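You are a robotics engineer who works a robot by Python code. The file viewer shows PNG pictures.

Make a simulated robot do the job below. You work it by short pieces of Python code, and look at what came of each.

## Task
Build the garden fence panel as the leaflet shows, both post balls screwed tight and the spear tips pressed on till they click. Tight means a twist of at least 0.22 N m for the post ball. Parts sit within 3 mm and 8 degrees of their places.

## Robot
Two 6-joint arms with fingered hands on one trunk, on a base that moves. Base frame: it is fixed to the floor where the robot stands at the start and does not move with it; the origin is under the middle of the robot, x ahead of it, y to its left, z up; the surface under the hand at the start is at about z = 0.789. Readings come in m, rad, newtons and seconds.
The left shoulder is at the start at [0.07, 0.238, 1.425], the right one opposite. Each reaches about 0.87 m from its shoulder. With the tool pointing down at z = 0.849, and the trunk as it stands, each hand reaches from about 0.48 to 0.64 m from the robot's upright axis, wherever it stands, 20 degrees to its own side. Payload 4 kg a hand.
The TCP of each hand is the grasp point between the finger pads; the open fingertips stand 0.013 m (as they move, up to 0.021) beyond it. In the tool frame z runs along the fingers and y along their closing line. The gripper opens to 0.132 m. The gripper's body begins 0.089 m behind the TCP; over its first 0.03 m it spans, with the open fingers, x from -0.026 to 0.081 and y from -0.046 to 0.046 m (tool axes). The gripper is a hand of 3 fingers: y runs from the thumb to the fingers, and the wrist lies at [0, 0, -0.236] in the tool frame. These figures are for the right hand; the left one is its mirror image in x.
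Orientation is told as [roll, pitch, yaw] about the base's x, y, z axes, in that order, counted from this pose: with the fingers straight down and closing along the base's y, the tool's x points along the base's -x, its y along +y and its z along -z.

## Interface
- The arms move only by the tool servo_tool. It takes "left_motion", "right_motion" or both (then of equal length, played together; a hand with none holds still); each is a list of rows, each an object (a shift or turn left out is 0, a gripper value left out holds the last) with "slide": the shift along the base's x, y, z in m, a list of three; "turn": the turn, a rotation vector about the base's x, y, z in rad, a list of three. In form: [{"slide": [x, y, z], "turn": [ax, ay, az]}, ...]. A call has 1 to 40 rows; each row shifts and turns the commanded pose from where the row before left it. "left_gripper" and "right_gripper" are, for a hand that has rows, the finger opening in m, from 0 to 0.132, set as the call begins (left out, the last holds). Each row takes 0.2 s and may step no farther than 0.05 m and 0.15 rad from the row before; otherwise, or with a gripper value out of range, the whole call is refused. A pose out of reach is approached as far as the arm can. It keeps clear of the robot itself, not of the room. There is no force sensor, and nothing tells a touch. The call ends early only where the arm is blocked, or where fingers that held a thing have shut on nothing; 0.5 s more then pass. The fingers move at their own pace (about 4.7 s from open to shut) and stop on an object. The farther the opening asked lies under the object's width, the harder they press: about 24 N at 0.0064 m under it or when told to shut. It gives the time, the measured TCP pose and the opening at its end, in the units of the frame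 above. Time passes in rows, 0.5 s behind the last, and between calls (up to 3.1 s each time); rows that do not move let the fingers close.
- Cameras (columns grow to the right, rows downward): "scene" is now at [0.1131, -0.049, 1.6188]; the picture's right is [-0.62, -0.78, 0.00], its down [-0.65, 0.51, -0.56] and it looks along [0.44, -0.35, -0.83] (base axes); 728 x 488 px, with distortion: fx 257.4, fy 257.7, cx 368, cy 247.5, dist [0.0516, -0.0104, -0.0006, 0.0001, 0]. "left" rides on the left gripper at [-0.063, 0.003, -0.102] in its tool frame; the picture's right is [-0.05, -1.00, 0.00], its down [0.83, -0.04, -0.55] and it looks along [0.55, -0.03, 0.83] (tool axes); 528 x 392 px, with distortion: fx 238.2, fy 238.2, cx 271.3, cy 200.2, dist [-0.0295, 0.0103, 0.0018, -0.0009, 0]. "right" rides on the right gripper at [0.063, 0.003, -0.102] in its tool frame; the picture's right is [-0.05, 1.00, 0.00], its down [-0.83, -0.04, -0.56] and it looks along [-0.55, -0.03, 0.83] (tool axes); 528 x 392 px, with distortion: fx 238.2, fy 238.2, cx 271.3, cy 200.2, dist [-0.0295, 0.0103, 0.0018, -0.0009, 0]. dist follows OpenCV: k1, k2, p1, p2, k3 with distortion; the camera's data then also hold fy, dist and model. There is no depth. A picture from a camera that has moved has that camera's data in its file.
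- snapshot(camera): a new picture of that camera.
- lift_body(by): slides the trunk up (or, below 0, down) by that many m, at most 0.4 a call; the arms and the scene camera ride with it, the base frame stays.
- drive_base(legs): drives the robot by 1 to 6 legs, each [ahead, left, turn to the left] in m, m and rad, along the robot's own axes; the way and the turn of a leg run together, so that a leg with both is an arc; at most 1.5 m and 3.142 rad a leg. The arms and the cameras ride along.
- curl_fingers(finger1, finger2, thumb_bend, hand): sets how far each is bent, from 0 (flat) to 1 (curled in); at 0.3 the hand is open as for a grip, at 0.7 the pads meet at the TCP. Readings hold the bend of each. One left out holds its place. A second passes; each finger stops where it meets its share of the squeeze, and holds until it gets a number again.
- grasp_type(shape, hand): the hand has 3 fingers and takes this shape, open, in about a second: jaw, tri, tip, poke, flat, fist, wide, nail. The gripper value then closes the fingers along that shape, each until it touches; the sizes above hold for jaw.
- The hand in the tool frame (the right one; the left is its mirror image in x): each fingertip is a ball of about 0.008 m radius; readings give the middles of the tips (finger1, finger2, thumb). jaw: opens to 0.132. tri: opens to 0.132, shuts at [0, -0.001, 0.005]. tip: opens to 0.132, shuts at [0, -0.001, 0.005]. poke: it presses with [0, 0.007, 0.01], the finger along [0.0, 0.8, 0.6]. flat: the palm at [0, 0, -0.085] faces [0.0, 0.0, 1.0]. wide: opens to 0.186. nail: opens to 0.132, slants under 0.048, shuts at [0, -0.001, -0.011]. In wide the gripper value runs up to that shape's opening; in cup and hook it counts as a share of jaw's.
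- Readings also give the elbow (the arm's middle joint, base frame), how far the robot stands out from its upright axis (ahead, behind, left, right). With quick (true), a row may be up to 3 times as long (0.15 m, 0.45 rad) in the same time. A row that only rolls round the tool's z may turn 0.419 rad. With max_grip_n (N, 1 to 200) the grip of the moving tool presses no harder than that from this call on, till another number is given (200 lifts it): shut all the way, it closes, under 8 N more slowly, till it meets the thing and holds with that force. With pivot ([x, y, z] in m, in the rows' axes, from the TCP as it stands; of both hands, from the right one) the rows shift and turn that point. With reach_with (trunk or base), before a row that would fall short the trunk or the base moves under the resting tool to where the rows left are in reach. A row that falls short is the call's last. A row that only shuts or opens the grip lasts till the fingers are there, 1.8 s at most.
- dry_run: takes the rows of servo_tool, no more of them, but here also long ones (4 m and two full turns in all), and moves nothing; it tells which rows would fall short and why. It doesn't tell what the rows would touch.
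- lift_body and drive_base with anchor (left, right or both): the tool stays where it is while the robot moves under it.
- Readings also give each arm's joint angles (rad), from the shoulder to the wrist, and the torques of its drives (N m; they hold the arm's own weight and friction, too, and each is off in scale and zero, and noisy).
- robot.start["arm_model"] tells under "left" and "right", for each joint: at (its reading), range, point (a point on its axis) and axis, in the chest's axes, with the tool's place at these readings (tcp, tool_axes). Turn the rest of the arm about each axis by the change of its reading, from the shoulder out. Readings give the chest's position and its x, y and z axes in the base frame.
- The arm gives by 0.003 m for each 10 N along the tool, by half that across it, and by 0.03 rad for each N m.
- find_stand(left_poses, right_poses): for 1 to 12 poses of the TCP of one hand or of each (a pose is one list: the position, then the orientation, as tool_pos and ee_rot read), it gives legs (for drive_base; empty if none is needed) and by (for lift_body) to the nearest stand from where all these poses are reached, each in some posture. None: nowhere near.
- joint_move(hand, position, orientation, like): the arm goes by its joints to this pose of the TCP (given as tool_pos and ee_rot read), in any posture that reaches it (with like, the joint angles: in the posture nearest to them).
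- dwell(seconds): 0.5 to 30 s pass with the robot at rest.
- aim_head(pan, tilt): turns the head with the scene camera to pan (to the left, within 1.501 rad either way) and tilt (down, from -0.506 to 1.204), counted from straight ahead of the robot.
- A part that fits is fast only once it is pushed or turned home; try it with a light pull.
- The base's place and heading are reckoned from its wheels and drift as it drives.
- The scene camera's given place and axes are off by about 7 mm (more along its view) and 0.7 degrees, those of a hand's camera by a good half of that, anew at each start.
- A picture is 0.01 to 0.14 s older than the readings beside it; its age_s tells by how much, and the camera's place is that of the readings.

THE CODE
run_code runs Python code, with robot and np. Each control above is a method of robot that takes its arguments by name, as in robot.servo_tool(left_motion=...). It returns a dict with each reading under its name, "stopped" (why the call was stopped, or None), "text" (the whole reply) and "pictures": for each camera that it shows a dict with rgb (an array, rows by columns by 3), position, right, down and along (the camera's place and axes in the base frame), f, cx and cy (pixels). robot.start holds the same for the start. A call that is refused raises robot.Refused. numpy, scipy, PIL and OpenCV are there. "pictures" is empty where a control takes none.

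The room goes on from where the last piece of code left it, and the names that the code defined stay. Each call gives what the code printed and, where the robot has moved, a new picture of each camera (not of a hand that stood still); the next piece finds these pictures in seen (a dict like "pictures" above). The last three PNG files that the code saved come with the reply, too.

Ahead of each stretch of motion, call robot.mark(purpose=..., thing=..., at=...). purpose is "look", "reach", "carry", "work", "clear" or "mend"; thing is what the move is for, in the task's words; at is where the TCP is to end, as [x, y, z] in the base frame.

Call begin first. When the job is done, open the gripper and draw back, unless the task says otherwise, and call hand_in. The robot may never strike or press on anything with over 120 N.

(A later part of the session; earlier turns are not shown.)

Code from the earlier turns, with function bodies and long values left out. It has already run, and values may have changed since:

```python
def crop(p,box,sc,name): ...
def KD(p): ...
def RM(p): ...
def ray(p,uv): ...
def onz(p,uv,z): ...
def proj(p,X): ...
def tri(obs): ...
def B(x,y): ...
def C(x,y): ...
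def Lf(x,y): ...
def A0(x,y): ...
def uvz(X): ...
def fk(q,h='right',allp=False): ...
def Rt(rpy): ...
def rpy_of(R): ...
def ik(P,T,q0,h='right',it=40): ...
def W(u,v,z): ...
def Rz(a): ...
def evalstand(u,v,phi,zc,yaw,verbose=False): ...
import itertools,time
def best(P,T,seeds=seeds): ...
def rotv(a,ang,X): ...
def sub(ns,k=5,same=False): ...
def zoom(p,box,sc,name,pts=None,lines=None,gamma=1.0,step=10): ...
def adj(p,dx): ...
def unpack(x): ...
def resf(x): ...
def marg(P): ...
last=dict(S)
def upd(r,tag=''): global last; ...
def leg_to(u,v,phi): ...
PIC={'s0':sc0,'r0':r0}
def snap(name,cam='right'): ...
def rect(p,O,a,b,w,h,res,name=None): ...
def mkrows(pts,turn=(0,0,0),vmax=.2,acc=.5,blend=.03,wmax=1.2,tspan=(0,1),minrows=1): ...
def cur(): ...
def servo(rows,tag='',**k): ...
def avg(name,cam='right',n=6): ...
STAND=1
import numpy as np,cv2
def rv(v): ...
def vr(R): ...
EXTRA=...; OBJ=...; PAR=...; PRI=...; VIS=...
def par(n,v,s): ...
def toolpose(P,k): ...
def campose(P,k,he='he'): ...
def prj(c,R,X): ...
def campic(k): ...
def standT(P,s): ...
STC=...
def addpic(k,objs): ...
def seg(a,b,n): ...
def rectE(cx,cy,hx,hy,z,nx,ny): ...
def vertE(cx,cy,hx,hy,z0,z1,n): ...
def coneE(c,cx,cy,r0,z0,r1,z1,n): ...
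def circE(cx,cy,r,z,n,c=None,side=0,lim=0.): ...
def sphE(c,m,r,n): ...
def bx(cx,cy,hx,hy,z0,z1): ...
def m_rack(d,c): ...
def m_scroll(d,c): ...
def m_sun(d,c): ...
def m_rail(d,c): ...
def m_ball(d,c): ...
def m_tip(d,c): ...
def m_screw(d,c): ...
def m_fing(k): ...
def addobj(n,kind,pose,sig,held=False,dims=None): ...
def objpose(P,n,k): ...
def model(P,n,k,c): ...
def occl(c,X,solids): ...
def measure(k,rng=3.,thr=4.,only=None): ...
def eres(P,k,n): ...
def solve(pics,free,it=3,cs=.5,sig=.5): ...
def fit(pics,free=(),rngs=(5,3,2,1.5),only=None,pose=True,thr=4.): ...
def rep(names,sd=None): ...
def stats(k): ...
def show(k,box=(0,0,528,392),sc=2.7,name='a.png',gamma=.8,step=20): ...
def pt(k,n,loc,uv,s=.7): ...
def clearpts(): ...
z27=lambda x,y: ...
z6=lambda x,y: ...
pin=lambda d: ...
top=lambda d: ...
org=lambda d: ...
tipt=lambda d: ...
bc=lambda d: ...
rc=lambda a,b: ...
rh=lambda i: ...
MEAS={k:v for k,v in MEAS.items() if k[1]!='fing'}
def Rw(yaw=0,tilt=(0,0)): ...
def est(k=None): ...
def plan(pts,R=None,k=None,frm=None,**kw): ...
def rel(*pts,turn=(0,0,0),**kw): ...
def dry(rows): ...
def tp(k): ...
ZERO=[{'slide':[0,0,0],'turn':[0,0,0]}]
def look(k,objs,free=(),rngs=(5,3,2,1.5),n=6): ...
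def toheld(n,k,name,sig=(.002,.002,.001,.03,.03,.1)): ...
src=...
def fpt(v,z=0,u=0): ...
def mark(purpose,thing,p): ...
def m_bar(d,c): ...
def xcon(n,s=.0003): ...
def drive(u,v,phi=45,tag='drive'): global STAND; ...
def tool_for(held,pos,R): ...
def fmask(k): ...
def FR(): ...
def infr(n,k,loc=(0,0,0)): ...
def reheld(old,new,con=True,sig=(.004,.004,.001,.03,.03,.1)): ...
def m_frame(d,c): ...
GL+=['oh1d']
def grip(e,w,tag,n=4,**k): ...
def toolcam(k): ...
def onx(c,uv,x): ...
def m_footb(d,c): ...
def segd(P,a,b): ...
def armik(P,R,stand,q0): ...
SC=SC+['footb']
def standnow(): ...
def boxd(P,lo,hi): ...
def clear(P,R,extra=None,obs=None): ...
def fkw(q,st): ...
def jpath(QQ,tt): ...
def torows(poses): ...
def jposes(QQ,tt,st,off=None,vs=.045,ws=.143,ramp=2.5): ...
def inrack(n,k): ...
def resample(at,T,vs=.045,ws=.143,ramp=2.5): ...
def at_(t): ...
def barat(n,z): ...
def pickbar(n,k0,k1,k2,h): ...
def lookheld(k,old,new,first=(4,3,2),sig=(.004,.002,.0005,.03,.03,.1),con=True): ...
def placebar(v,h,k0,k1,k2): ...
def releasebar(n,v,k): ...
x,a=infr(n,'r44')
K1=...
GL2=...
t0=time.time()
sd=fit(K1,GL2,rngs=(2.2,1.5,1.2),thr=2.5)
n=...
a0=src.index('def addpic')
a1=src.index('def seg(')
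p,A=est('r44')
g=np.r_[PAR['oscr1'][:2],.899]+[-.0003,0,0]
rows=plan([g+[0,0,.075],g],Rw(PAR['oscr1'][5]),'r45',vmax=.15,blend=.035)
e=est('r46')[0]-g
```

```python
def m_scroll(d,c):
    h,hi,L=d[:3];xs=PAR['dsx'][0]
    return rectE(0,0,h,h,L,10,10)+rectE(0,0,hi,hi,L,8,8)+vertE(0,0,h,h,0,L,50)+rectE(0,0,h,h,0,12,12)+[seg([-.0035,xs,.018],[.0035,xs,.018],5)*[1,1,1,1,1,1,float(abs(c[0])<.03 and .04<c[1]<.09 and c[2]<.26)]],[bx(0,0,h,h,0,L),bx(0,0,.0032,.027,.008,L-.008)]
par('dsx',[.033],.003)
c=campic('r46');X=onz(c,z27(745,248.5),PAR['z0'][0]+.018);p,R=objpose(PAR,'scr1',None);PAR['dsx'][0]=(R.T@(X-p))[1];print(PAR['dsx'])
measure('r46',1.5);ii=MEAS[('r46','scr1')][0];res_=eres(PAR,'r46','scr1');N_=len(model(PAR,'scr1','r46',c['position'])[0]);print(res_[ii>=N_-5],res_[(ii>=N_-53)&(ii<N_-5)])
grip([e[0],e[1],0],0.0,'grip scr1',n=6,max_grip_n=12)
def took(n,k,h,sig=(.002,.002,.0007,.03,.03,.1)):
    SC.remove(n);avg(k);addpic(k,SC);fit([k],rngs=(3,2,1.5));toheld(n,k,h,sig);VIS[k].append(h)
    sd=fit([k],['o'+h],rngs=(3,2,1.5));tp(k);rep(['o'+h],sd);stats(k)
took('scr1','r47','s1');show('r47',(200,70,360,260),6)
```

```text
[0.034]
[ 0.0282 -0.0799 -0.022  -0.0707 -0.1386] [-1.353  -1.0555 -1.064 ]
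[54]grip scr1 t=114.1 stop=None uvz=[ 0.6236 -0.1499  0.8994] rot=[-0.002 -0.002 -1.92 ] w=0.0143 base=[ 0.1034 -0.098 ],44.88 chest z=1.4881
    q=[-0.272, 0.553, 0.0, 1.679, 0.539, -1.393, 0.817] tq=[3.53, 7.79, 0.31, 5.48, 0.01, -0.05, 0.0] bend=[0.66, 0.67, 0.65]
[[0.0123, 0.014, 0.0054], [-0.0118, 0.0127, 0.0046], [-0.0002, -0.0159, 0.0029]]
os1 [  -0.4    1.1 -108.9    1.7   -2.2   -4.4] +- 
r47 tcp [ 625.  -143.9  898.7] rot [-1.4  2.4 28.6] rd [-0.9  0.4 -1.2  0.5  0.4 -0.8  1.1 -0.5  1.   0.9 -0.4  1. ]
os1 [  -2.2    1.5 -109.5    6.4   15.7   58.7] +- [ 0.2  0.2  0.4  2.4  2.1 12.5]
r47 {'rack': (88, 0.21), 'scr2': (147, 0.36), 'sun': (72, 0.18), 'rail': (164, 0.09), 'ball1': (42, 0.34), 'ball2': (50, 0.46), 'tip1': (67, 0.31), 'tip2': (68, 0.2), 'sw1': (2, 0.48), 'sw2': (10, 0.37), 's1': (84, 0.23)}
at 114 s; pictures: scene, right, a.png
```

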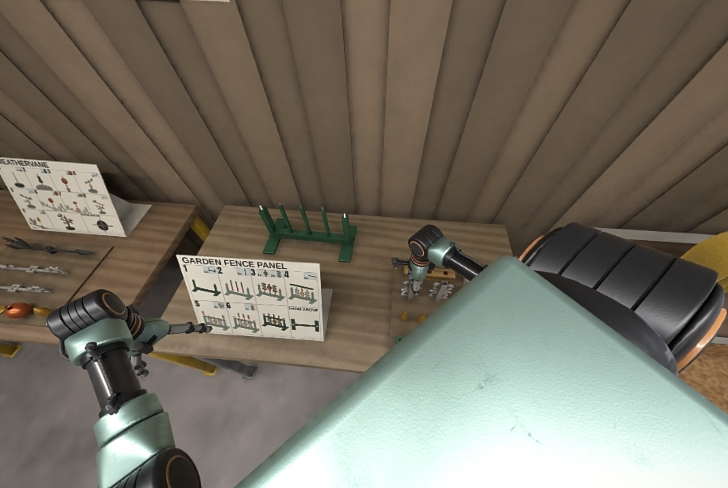

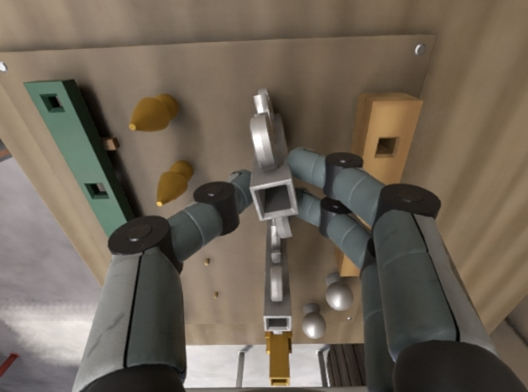

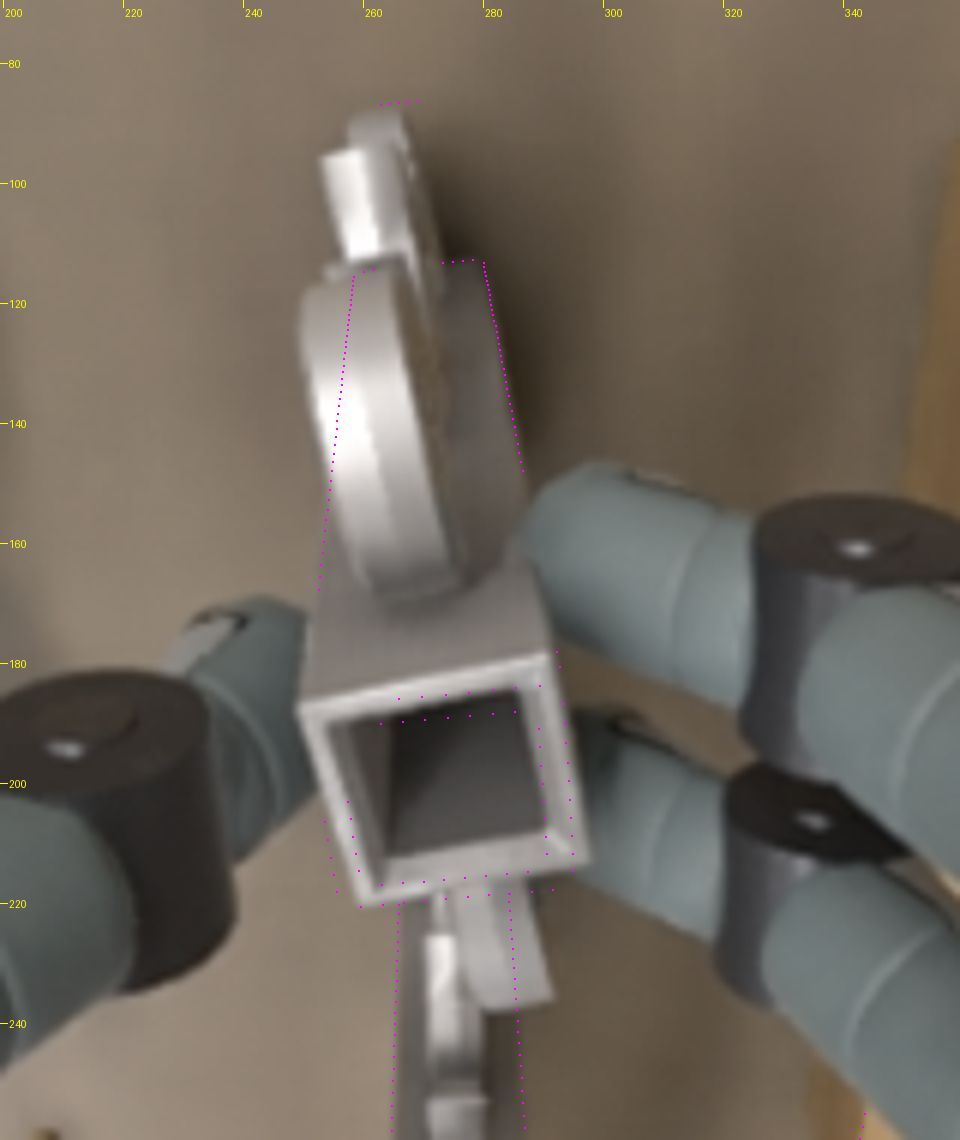

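```python
addobj('s1','scroll',[-.0015,.001,-.109,-.012,.01,.17],[.002,.002,.0007,.03,.03,.1],True)
sd=fit(['r47'],['os1'],rngs=(3,2,1.5));rep(['os1'],sd);stats('r47')
r=servo(ZERO*3,'firm',right_gripper=0.0,max_grip_n=20);print(r['right_fingertips'])
OS=(.003,.003,.0007,.04,.04,.1)
lookheld('r48','s1','s1a',sig=OS,con=False);show('r48',(200,70,360,260),6)
```

```text
os1 [  -1.     0.6 -108.9  -15.1    9.6  159.4] +- [0.1 0.2 0.4 2.4 1.  5.3]
r47 {'rack': (88, 0.2), 'scr2': (144, 0.35), 'sun': (72, 0.18), 'rail': (164, 0.09), 'ball1': (42, 0.34), 'ball2': (50, 0.45), 'tip1': (67, 0.31), 'tip2': (68, 0.2), 'sw1': (2, 0.48), 'sw2': (10, 0.37), 's1': (130, 0.26)}
[55]firm t=114.8 stop=None uvz=[ 0.6235 -0.1497  0.8994] rot=[-0.002 -0.002 -1.92 ] w=0.0143 base=[ 0.1034 -0.098 ],44.88 chest z=1.4881
    q=[-0.272, 0.552, 0.0, 1.679, 0.539, -1.393, 0.817] tq=[3.42, 8.07, 0.3, 5.4, -0.08, -0.07, -0.08] bend=[0.67, 0.68, 0.65]
[[0.0115, 0.0123, 0.0043], [-0.0123, 0.0121, 0.0052], [-0.0002, -0.0159, 0.0029]]
r48 tcp [ 624.9 -143.7  898.6] rot [-1.1  2.2 28.7] rd [-0.9  0.4 -1.3  0.8  0.2 -0.8  1.1 -0.5  0.9  0.7 -0.5  0.9]
r48 {'rack': (87, 0.18), 'scr2': (139, 0.35), 'sun': (62, 0.14), 'rail': (163, 0.08), 'ball1': (37, 0.3), 'ball2': (48, 0.45), 'tip1': (66, 0.31), 'tip2': (68, 0.18), 'sw1': (2, 0.56), 'sw2': (10, 0.28), 's1a': (117, 0.24)}
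os1a [  -0.8   -0.5 -108.8  -26.1    7.1  155.7] +- [0.1 0.2 0.4 2.3 1.  5.6]
at 115 s; pictures: scene, a.png
```

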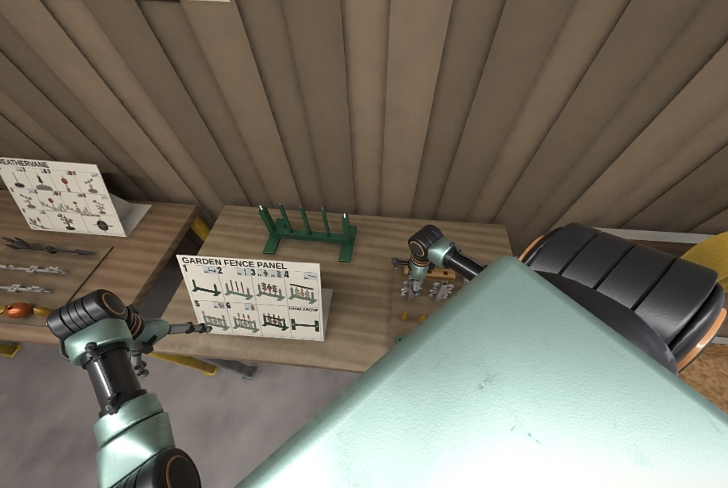

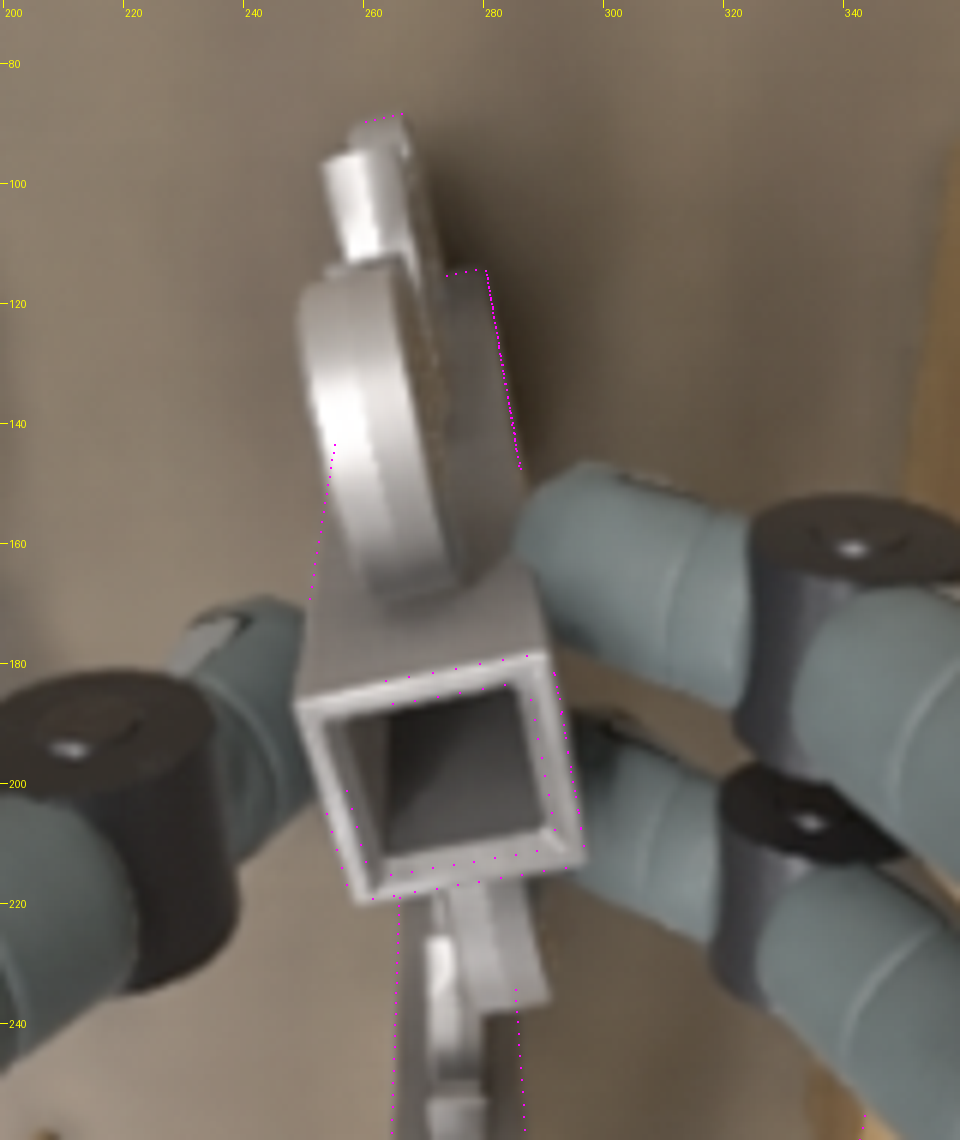

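```python
mark('carry','first scroll ornament onto the right bar',fpt(-.08,.147))
p,A=est('r48');_,R=tool_for('s1a',fpt(-.08,.21),FR())
rows=plan([p+[0,0,.075],[.74,-.145,1.05]],R,'r48',vmax=.15,blend=.025,tspan=(.35,1));assert dry(rows);r=servo(rows,'lift scr1');print(r['right_fingertips'])
lookheld('r49','s1a','s1b',sig=OS,con=False);show('r49',(120,50,360,260),5)
```

```text
[56]lift scr1 t=117.2 stop=None uvz=[ 0.74   -0.1493  1.0517] rot=[ 0.011  0.024 -2.111] w=0.0143 base=[ 0.1034 -0.098 ],44.88 chest z=1.4891
    q=[-0.059, 0.948, 0.0, 1.707, 0.946, -1.562, 1.061] tq=[5.92, 12.17, 0.12, 4.11, -0.15, 0.05, -0.06] bend=[0.67, 0.68, 0.65]
[[0.0115, 0.0123, 0.0043], [-0.0123, 0.0121, 0.0052], [-0.0002, -0.0159, 0.0029]]
r49 tcp [ 741.1 -144.5 1051.3] rot [  24.4  -13.1 -161.9] rd [ 0.5 -0.7 -0.7  1.2 -0.3 -0.8 -0.6  0.8  0.5 -1.2  0.3  0.7]
r49 {'rack': (65, 0.08), 'scr2': (3, 0.35), 'sun': (56, 0.27), 'rail': (167, 0.1), 'ball1': (15, 0.16), 'ball2': (23, 0.64), 'tip1': (47, 0.18), 'tip2': (40, 0.12), 'tip3': (39, 0.11), 'sw1': (7, 0.19), 'sw2': (10, 0.32), 's1b': (126, 0.17)}
os1b [  -2.4   -0.3 -108.6  -23.5   22.9  180.4] +- [0.1 0.2 0.3 1.9 1.  5.2]
at 117 s; pictures: scene, right, a.png
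```

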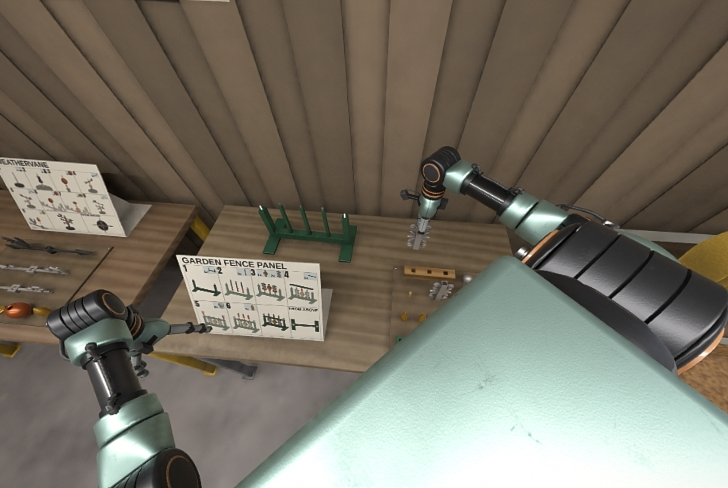

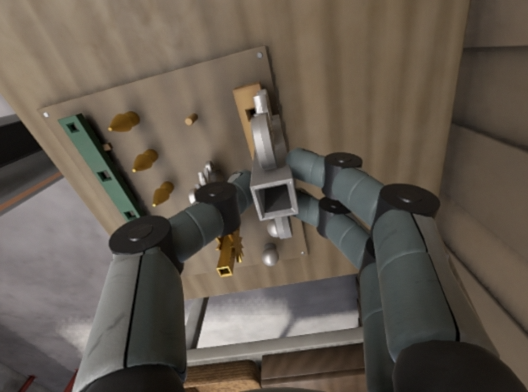

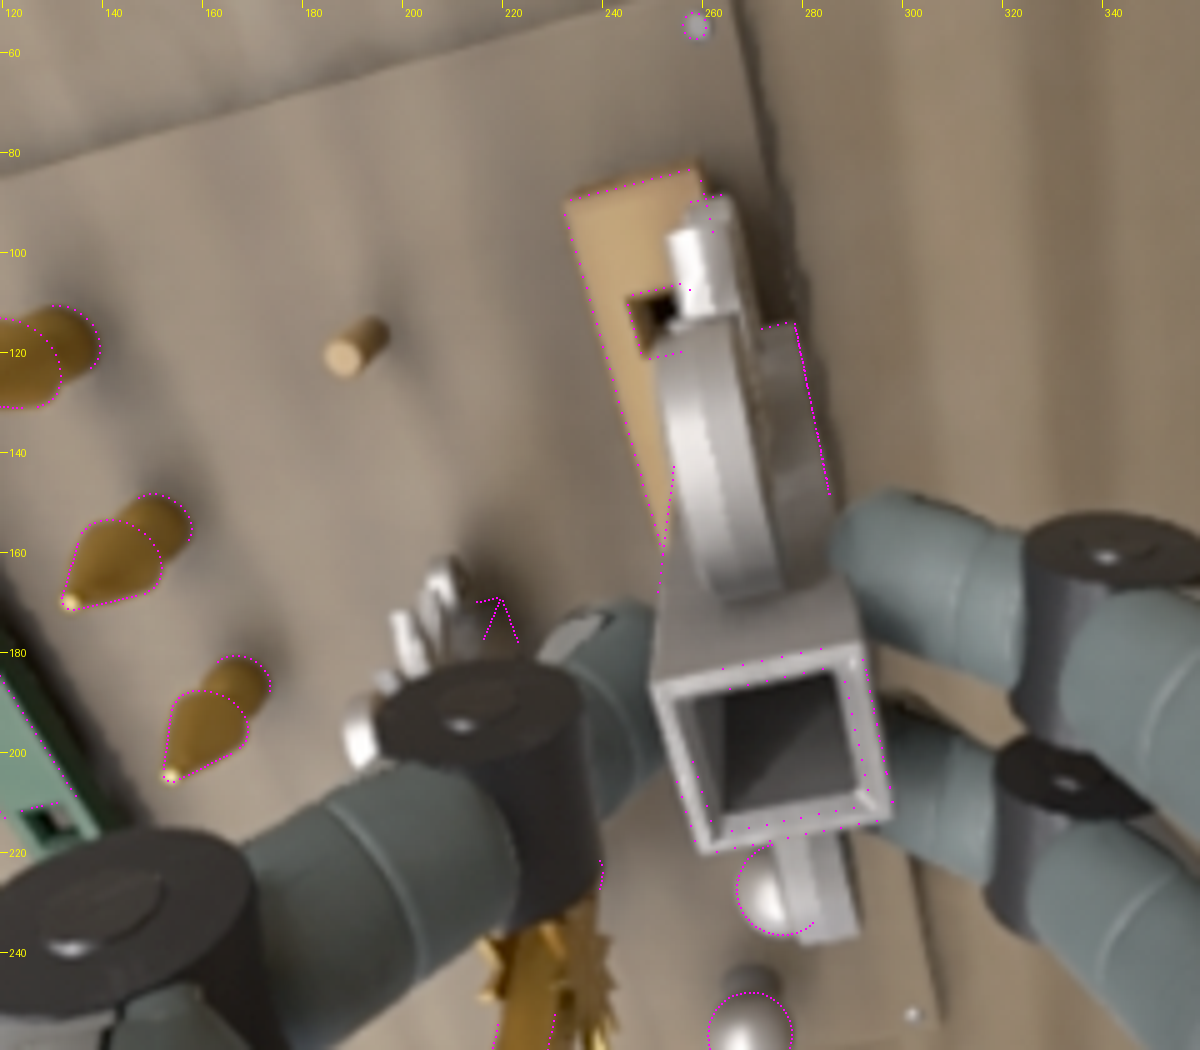

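```python
RZ=PAR['dframe'][4]
drive(.105,.255)
lookheld('r50','s1b','s1c',first=(7,5,3,2),sig=OS,con=False);show('r50',name='b.png')
def hoverorn(h,bar,k0,k1):
    top=barat(bar,.998);p,R=tool_for(h,top+[0,0,.005],FR()@rv([0,0,.5*(PAR['o'+bar][5]-PAR['oframe'][5])]))
    rows=plan([p+[-.035,0,.006],p+[0,0,.006],p],R,k0,vmax=.12,blend=.02,tspan=(0,.7));assert dry(rows);r=servo(rows,'hover');print(r['right_fingertips'])
    lookheld(k1,h,h+'a',sig=OS,con=False);return infr(h+'a',k1)
assert abs(PAR['os1c'][5]-PAR['os1b'][5])<.05
x,a=hoverorn('s1c','fb1','r50','r51');show('r51')
```

```text
[57]drive t=120.0 stop=None uvz=[0.7433 0.202  1.0513] rot=[ 0.011  0.025 -2.117] w=0.0143 base=[0.104 0.256],44.48 chest z=1.4895
    q=[-0.059, 0.948, 0.0, 1.707, 0.946, -1.562, 1.061] tq=[6.43, 13.29, -0.1, 4.01, -0.01, 0.1, -0.03] bend=[0.67, 0.68, 0.65]
r50 tcp [ 742.7  206.9 1051.1] rot [  23.1  -14.1 -165.7] rd [ 0.1 -1.1 -0.3 -0.9 -0.8  0.4 -0.1  1.3  0.4  0.  -0.2 -0.4]
r50 {'frame': (190, 0.14), 'rack': (100, 0.16), 'scr2': (91, 0.35), 'sun': (47, 0.37), 'rail': (103, 0.07), 'ball1': (27, 0.34), 'ball2': (23, 0.22), 'tip1': (31, 0.18), 'tip2': (32, 0.19), 'tip3': (32, 0.15), 'sw2': (4, 0.43), 'fb1': (118, 0.17), 'footb': (24, 0.18), 'fb2': (41, 0.15), 's1c': (115, 0.24)}
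os1c [  -2.5   -0.2 -108.6  -22.8   23.3  178.6] +- [0.1 0.2 0.4 2.1 1.1 6.9]
[58]hover t=121.9 stop=None uvz=[0.8368 0.1962 1.1105] rot=[ 0.017  0.029 -2.136] w=0.0143 base=[0.104  0.2559],44.48 chest z=1.4881
    q=[0.311, 0.892, 0.0, 1.386, 0.862, -1.726, 0.826] tq=[8.9, 14.03, -0.03, 4.27, -0.12, 0.01, -0.04] bend=[0.67, 0.68, 0.65]
[[0.0115, 0.0123, 0.0043], [-0.0123, 0.0121, 0.0052], [-0.0002, -0.0159, 0.0029]]
r51 tcp [ 837.2  200.6 1109.3] rot [  28.7  -20.5 -187.1] rd [ 0.7 -1.8 -2.   1.2 -0.8 -0.3 -0.9  2.1  0.2  0.8  0.9  0.2]
r51 {'frame': (199, 0.23), 'rack': (100, 0.11), 'scr2': (61, 0.34), 'sun': (47, 0.17), 'rail': (43, 0.12), 'ball1': (19, 0.27), 'ball2': (23, 0.29), 'tip1': (3, 0.54), 'tip2': (20, 0.23), 'tip3': (29, 0.26), 'sw2': (5, 0.16), 'fb1': (33, 0.35), 'footb': (27, 0.23), 'fb2': (74, 0.25), 's1ca': (119, 0.24)}
os1ca [  -2.1   -0.3 -108.4  -25.    20.2  176.8] +- [0.2 0.2 0.3 2.1 1.5 5.8]
s1ca r51 in frame mm [ -0.5 -81.5 211.1] rot [ 3.8 -0.4 -6.3]
at 122 s; pictures: scene, right, left, b.png, a.png
```

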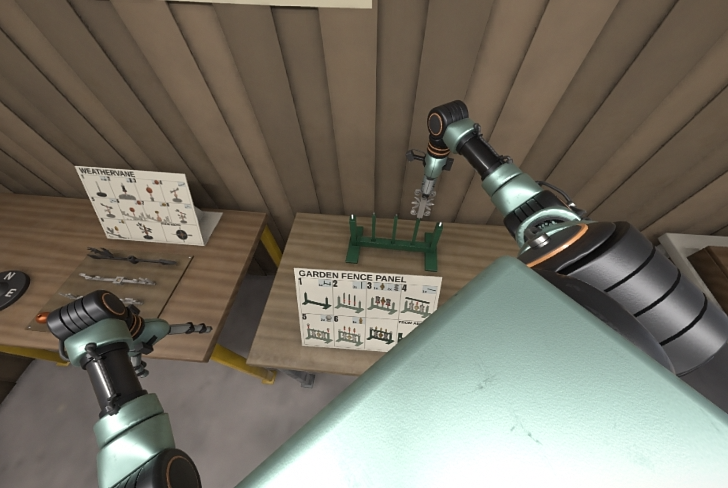

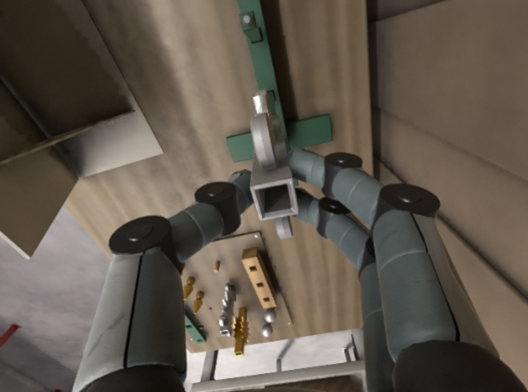

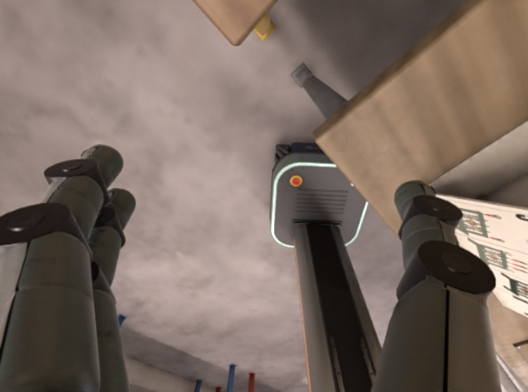

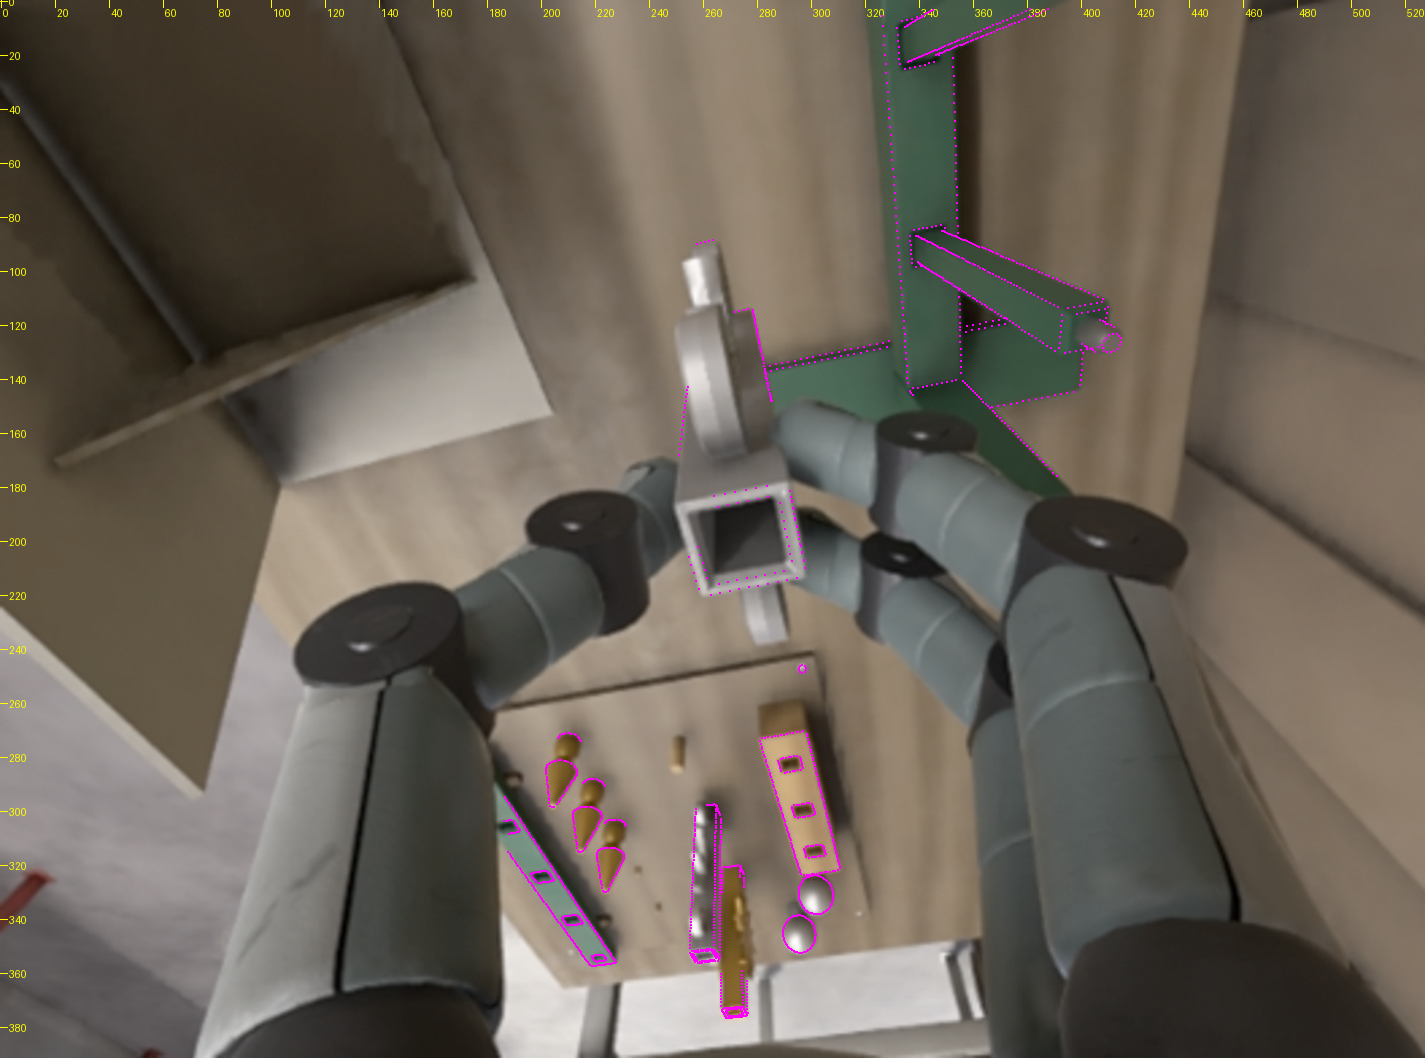

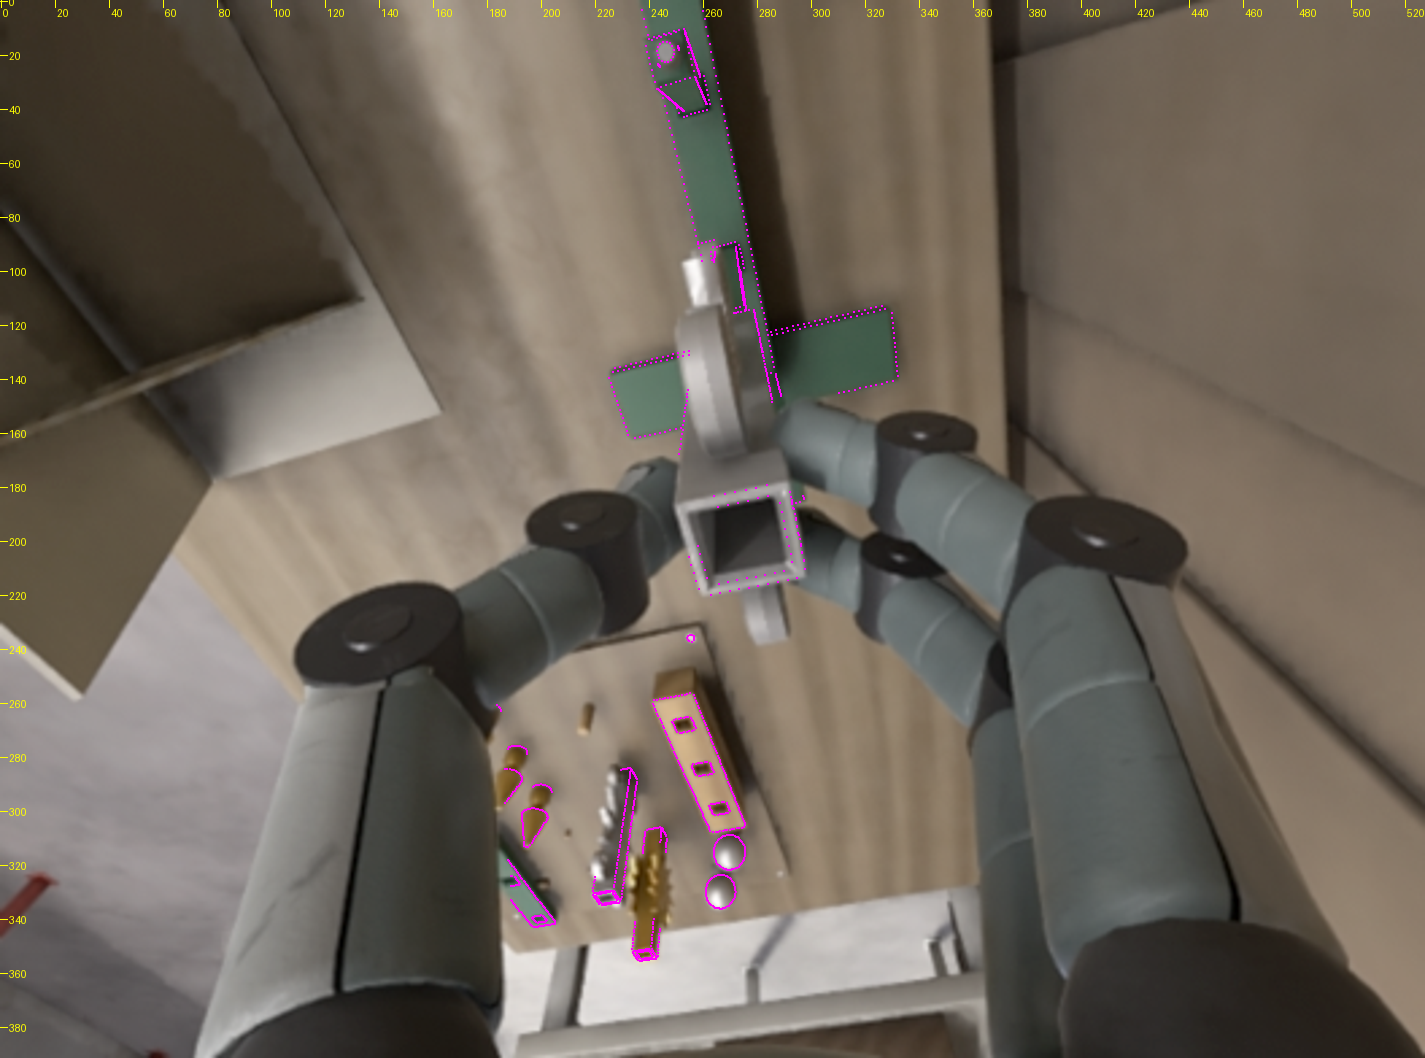

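```python
def threadorn(h,bar,v,x,k1,k2):
    t=infr(bar,None,(0,0,.195))[0];d=t[:2]-x[:2];assert np.abs(d).max()<.004
    rows=rel([*d,-.006],[*d,-.04],vmax=.04,blend=.003);assert dry(rows);r=servo(rows,'thread');print(r['right_fingertips'])
    lookheld(k1,h,h+'b',sig=(.003,.003,.003,.04,.04,.1),con=False);x1,a=infr(h+'b',k1);show(k1,(150,0,400,300),4,'b.png')
    assert r['stopped'] is None and abs(x1[2]-x[2]+.04)<.003 and np.abs(a[:2]).max()<.03
    top=infr(h+'b',k1,(0,0,.105))[0];d=(np.array([0,v])-top[:2])*.7
    rows=rel([*d,RZ+.0007-x1[2]],vmax=.09);assert dry(rows);r=servo(rows,'slide down');print(r['right_fingertips'])
    lookheld(k2,h+'b',h+'c',sig=(.003,.003,.003,.04,.04,.1),con=False);x2,a=infr(h+'c',k2);show(k2)
    return x2
x=threadorn('s1ca','fb1',-.08,x,'r52','r53')
```

```text
fb1 None in frame mm [ -0.2 -80.3 198.6] rot [  2.4  -1.4 -17. ]
[59]thread t=123.6 stop=None uvz=[0.8374 0.1972 1.0705] rot=[ 0.019  0.03  -2.136] w=0.0143 base=[0.104  0.2559],44.48 chest z=1.4881
    q=[0.293, 0.834, 0.0, 1.319, 0.803, -1.653, 0.785] tq=[9.25, 12.89, 0.16, 5.07, -0.1, 0.12, -0.07] bend=[0.67, 0.68, 0.65]
[[0.0115, 0.0123, 0.0043], [-0.0123, 0.0121, 0.0052], [-0.0002, -0.0159, 0.0029]]
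r52 tcp [ 837.   201.4 1070.1] rot [  28.1  -22.3 -187.3] rd [ 0.5 -0.4 -0.6 -0.1 -0.5 -0.3 -0.5  0.5 -0.7  1.   1.9  0.2]
r52 {'frame': (173, 0.22), 'rack': (102, 0.11), 'scr2': (64, 0.36), 'sun': (49, 0.19), 'rail': (29, 0.14), 'ball1': (21, 0.29), 'ball2': (28, 0.26), 'tip2': (9, 0.29), 'tip3': (30, 0.2), 'sw2': (5, 0.14), 'fb1': (18, 0.18), 'footb': (28, 0.13), 'fb2': (78, 0.24), 's1cab': (116, 0.14)}
os1cab [  -2.3   -0.3 -108.2  -25.1   19.9  174.2] +- [0.1 0.2 0.4 2.3 1.4 5.7]
s1cab r52 in frame mm [ -0.7 -80.7 172.1] rot [ 2.9 -2.5 -9. ]
s1cab r52 in frame mm [ -0.9 -81.  277.1] rot [ 2.9 -2.5 -9. ]
[60]slide down t=125.7 stop=None uvz=[0.8393 0.1973 0.9362] rot=[ 0.019  0.03  -2.136] w=0.0143 base=[0.104  0.2559],44.48 chest z=1.4881
    q=[0.375, 0.627, 0.0, 0.892, 0.604, -1.347, 0.585] tq=[10.19, 11.76, 0.38, 5.43, 0.03, 0.01, -0.01] bend=[0.67, 0.68, 0.65]
[[0.0115, 0.0123, 0.0043], [-0.0123, 0.0121, 0.0052], [-0.0002, -0.0159, 0.0029]]
r53 tcp [839.2 203.1 936.7] rot [  27.7  -22.8 -186.6] rd [-0.3 -0.8  0.9 -0.5 -1.  -0.1  0.4  0.9 -0.5 -0.9 -0.7  0.1]
r53 {'frame': (164, 0.29), 'rack': (112, 0.09), 'scr2': (43, 0.13), 'sun': (31, 0.09), 'ball1': (6, 0.32), 'sw1': (3, 0.91), 'sw2': (4, 0.27), 'fb1': (5, 0.44), 'footb': (8, 0.13), 'fb2': (45, 0.48), 's1cac': (87, 0.19)}
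os1cac [  -2.    -1.2 -109.6  -28.1   17.6  171.1] +- [0.1 0.3 0.8 4.2 1.4 6. ]
s1cac r53 in frame mm [  1.7 -79.9  37.3] rot [ -0.7  -5.  -11.6]
at 126 s; pictures: scene, right, b.png, a.png
```

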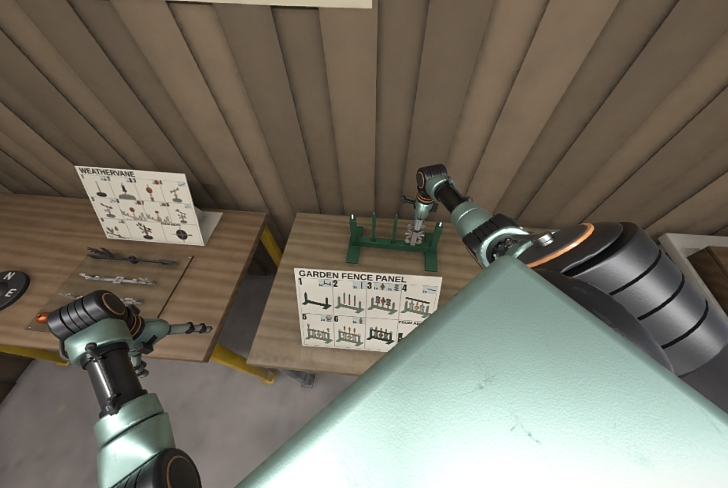

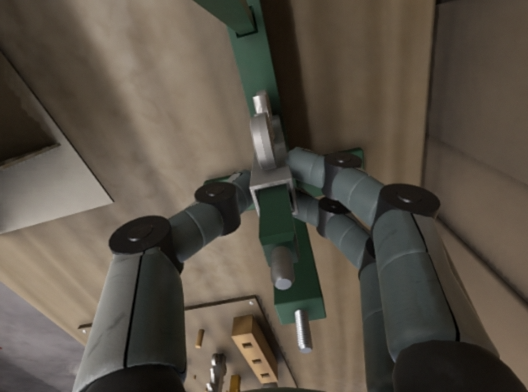

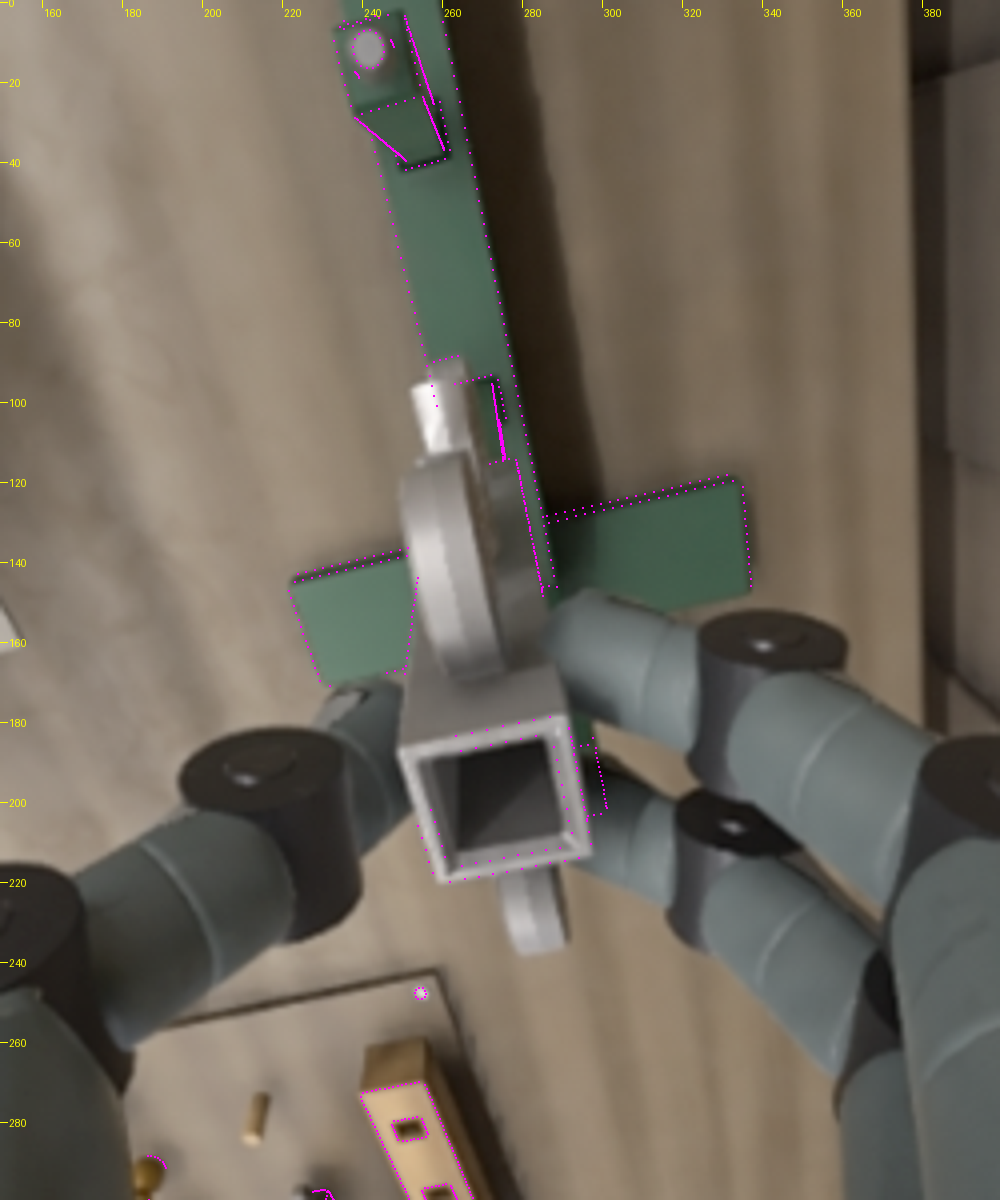

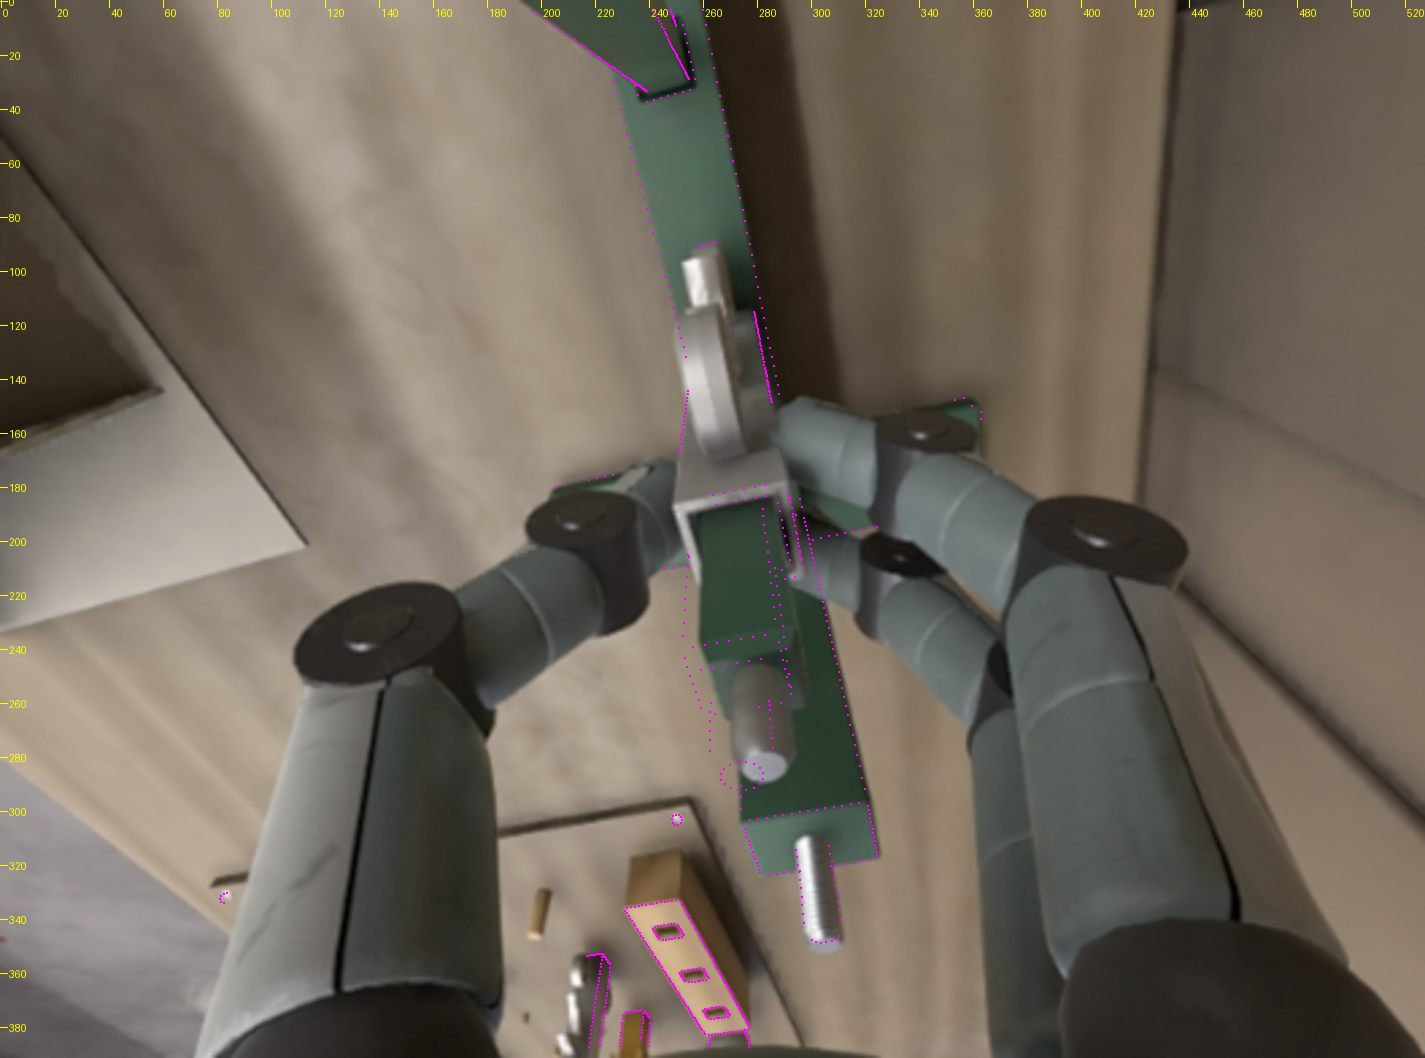

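```python
def releaseorn(n,kind,bar,v,k,w=.042):
    mark('clear','ornament on its bar',est()[0]+[-.1,0,.09])
    r=servo(ZERO,'open',right_gripper=w)
    addobj(n,kind,np.r_[fpt(v,RZ)-[0,0,PAR['z0'][0]],0,0,0],[.001,.001,.002,.02,.02,.1],dims='d'+kind);SC.append(n)
    PRI['o'+bar]=(np.r_[fpt(v,.0037)-[0,0,PAR['z0'][0]],0,0,0],np.array([.0007,.0007,.0005,.03,.03,.1]))
    avg(k,n=4);look(k,SC,['o'+n,'o'+bar],rngs=(3,2.5,2,1.5));x,a=infr(n,k);infr(bar,k,(0,0,.205));show(k,(180,60,400,380),3.8,'b.png');return x
x=releaseorn('fs1','scroll','fb1',-.08,'r54');assert abs(x[2]-RZ)<.003
def toorn(n,k0,k1,k2,vr_,z,w=None,du=-.0003):
    p,A=est(k0);g=np.r_[PAR['o'+n][:2],z]+[du,0,0]
    mark('reach',{'scr2':'second scroll ornament','sun':'sun ornament'}[n],g)
    rows=plan([np.r_[p[:2],1.028],[.71,standnow()[1]-.01,1.03]],Rw(.02),k0,tspan=(.4,1),blend=.012);assert dry(rows);servo(rows,'clear',**({'right_gripper':w} if w else {}))
    drive(.10,vr_)
    look(k1,SC+['fing'],rngs=(8,6,4,3,2,1.5))
    rows=plan([np.r_[g[:2],.975],g],Rw(PAR['o'+n][5]),k1,vmax=.15,blend=.035);assert dry(rows);servo(rows,'down '+n)
    look(k2,SC+['fing'],rngs=(4,3,2,1.5));e=est(k2)[0]-g;print(e*1000);show(k2);return e
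e=toorn('scr2','r54','r55','r56',-.21,.899)
```

```text
[61]open t=126.9 stop=None uvz=[0.8382 0.1965 0.9364] rot=[ 0.019  0.03  -2.136] w=0.0407 base=[0.104  0.2559],44.48 chest z=1.4881
    q=[0.374, 0.628, 0.0, 0.895, 0.604, -1.347, 0.586] tq=[9.68, 10.98, 0.41, 5.22, -0.09, -0.01, -0.09] bend=[0.58, 0.58, 0.58]
r54 tcp [838.8 203.  937.4] rot [  27.9  -24.  -187.1] rd [-0.   0.9  1.6 -0.4 -2.  -0.4  0.  -1.1 -0.1  0.4 -1.8  0.4]
r54 {'frame': (233, 0.3), 'rack': (113, 0.12), 'scr2': (44, 0.13), 'sun': (31, 0.11), 'ball1': (6, 0.32), 'tip3': (5, 0.11), 'sw2': (5, 0.41), 'fb1': (77, 0.09), 'footb': (7, 0.21), 'fb2': (45, 0.55), 'fs1': (154, 0.21)}
ofs1 [838.8 205.2  37.9  -2.2  -5.2 -22.8] +- [0.1 0.2 0.4 2.5 1.2 4.3]
ofb1 [838.1 205.    3.8  -2.    1.4   1.7] +- [0.4 0.7 0.2 3.7 2.  7.6]
fs1 r54 in frame mm [  0.8 -79.9  37.9] rot [ -2.2  -5.2 -18.8]
fb1 r54 in frame mm [  0.3 -79.6 208.8] rot [-2.   1.4  5.8]
[62]clear t=129.0 stop=None uvz=[0.7075 0.2445 1.0306] rot=[ 0.004 -0.005 -1.935] w=0.0419 base=[0.104  0.2559],44.48 chest z=1.4886
    q=[0.01, 0.709, 0.0, 1.747, 0.714, -1.714, 0.883] tq=[6.76, 9.79, -0.1, 4.93, -0.08, -0.16, -0.03] bend=[0.57, 0.57, 0.57]
[63]drive t=131.9 stop=None uvz=[ 0.7099 -0.2118  1.031 ] rot=[ 0.001 -0.005 -1.93 ] w=0.0419 base=[ 0.1081 -0.2058],44.88 chest z=1.4883
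    q=[0.014, 0.707, 0.0, 1.744, 0.712, -1.716, 0.883] tq=[6.15, 10.48, 0.17, 4.8, -0.01, 0.06, -0.02] bend=[0.57, 0.57, 0.57]
r55 tcp [ 708.5 -207.8 1030.7] rot [-4.3 -0.4 18.7] rd [-0.4 -0.6 -0.5  0.6  0.6 -0.5  0.4  0.8 -0.7 -0.6 -0.8  0.6]
r55 {'rack': (225, 0.1), 'scr2': (117, 0.22), 'sun': (51, 0.26), 'rail': (306, 0.08), 'ball1': (30, 0.19), 'ball2': (28, 0.62), 'tip1': (51, 0.13), 'tip2': (45, 0.13), 'tip3': (50, 0.15), 'fing': (57, 0.52)}
[64]down scr2 t=133.8 stop=None uvz=[ 0.625  -0.2488  0.8974] rot=[ 0.001 -0.004 -1.93 ] w=0.0419 base=[ 0.1081 -0.2059],44.88 chest z=1.4887
    q=[-0.257, 0.518, 0.0, 1.674, 0.506, -1.403, 0.822] tq=[3.29, 7.86, 0.36, 5.53, -0.13, 0.07, -0.07] bend=[0.57, 0.57, 0.57]
r56 tcp [ 624.3 -245.   895.8] rot [-2.7  0.5 18.1] rd [-0.2 -0.5 -2.7  1.1  1.4 -0.7  0.3  0.5 -0.7 -0.3 -1.6  0.8]
r56 {'rack': (93, 0.19), 'scr2': (141, 0.31), 'sun': (77, 0.33), 'rail': (170, 0.08), 'ball1': (26, 0.13), 'ball2': (53, 0.75), 'tip2': (64, 0.34), 'tip3': (67, 0.26), 'fing': (54, 0.41)}
[-1.8075 -2.0461 -3.2306]
at 134 s; pictures: scene, right, left, b.png, a.png
```

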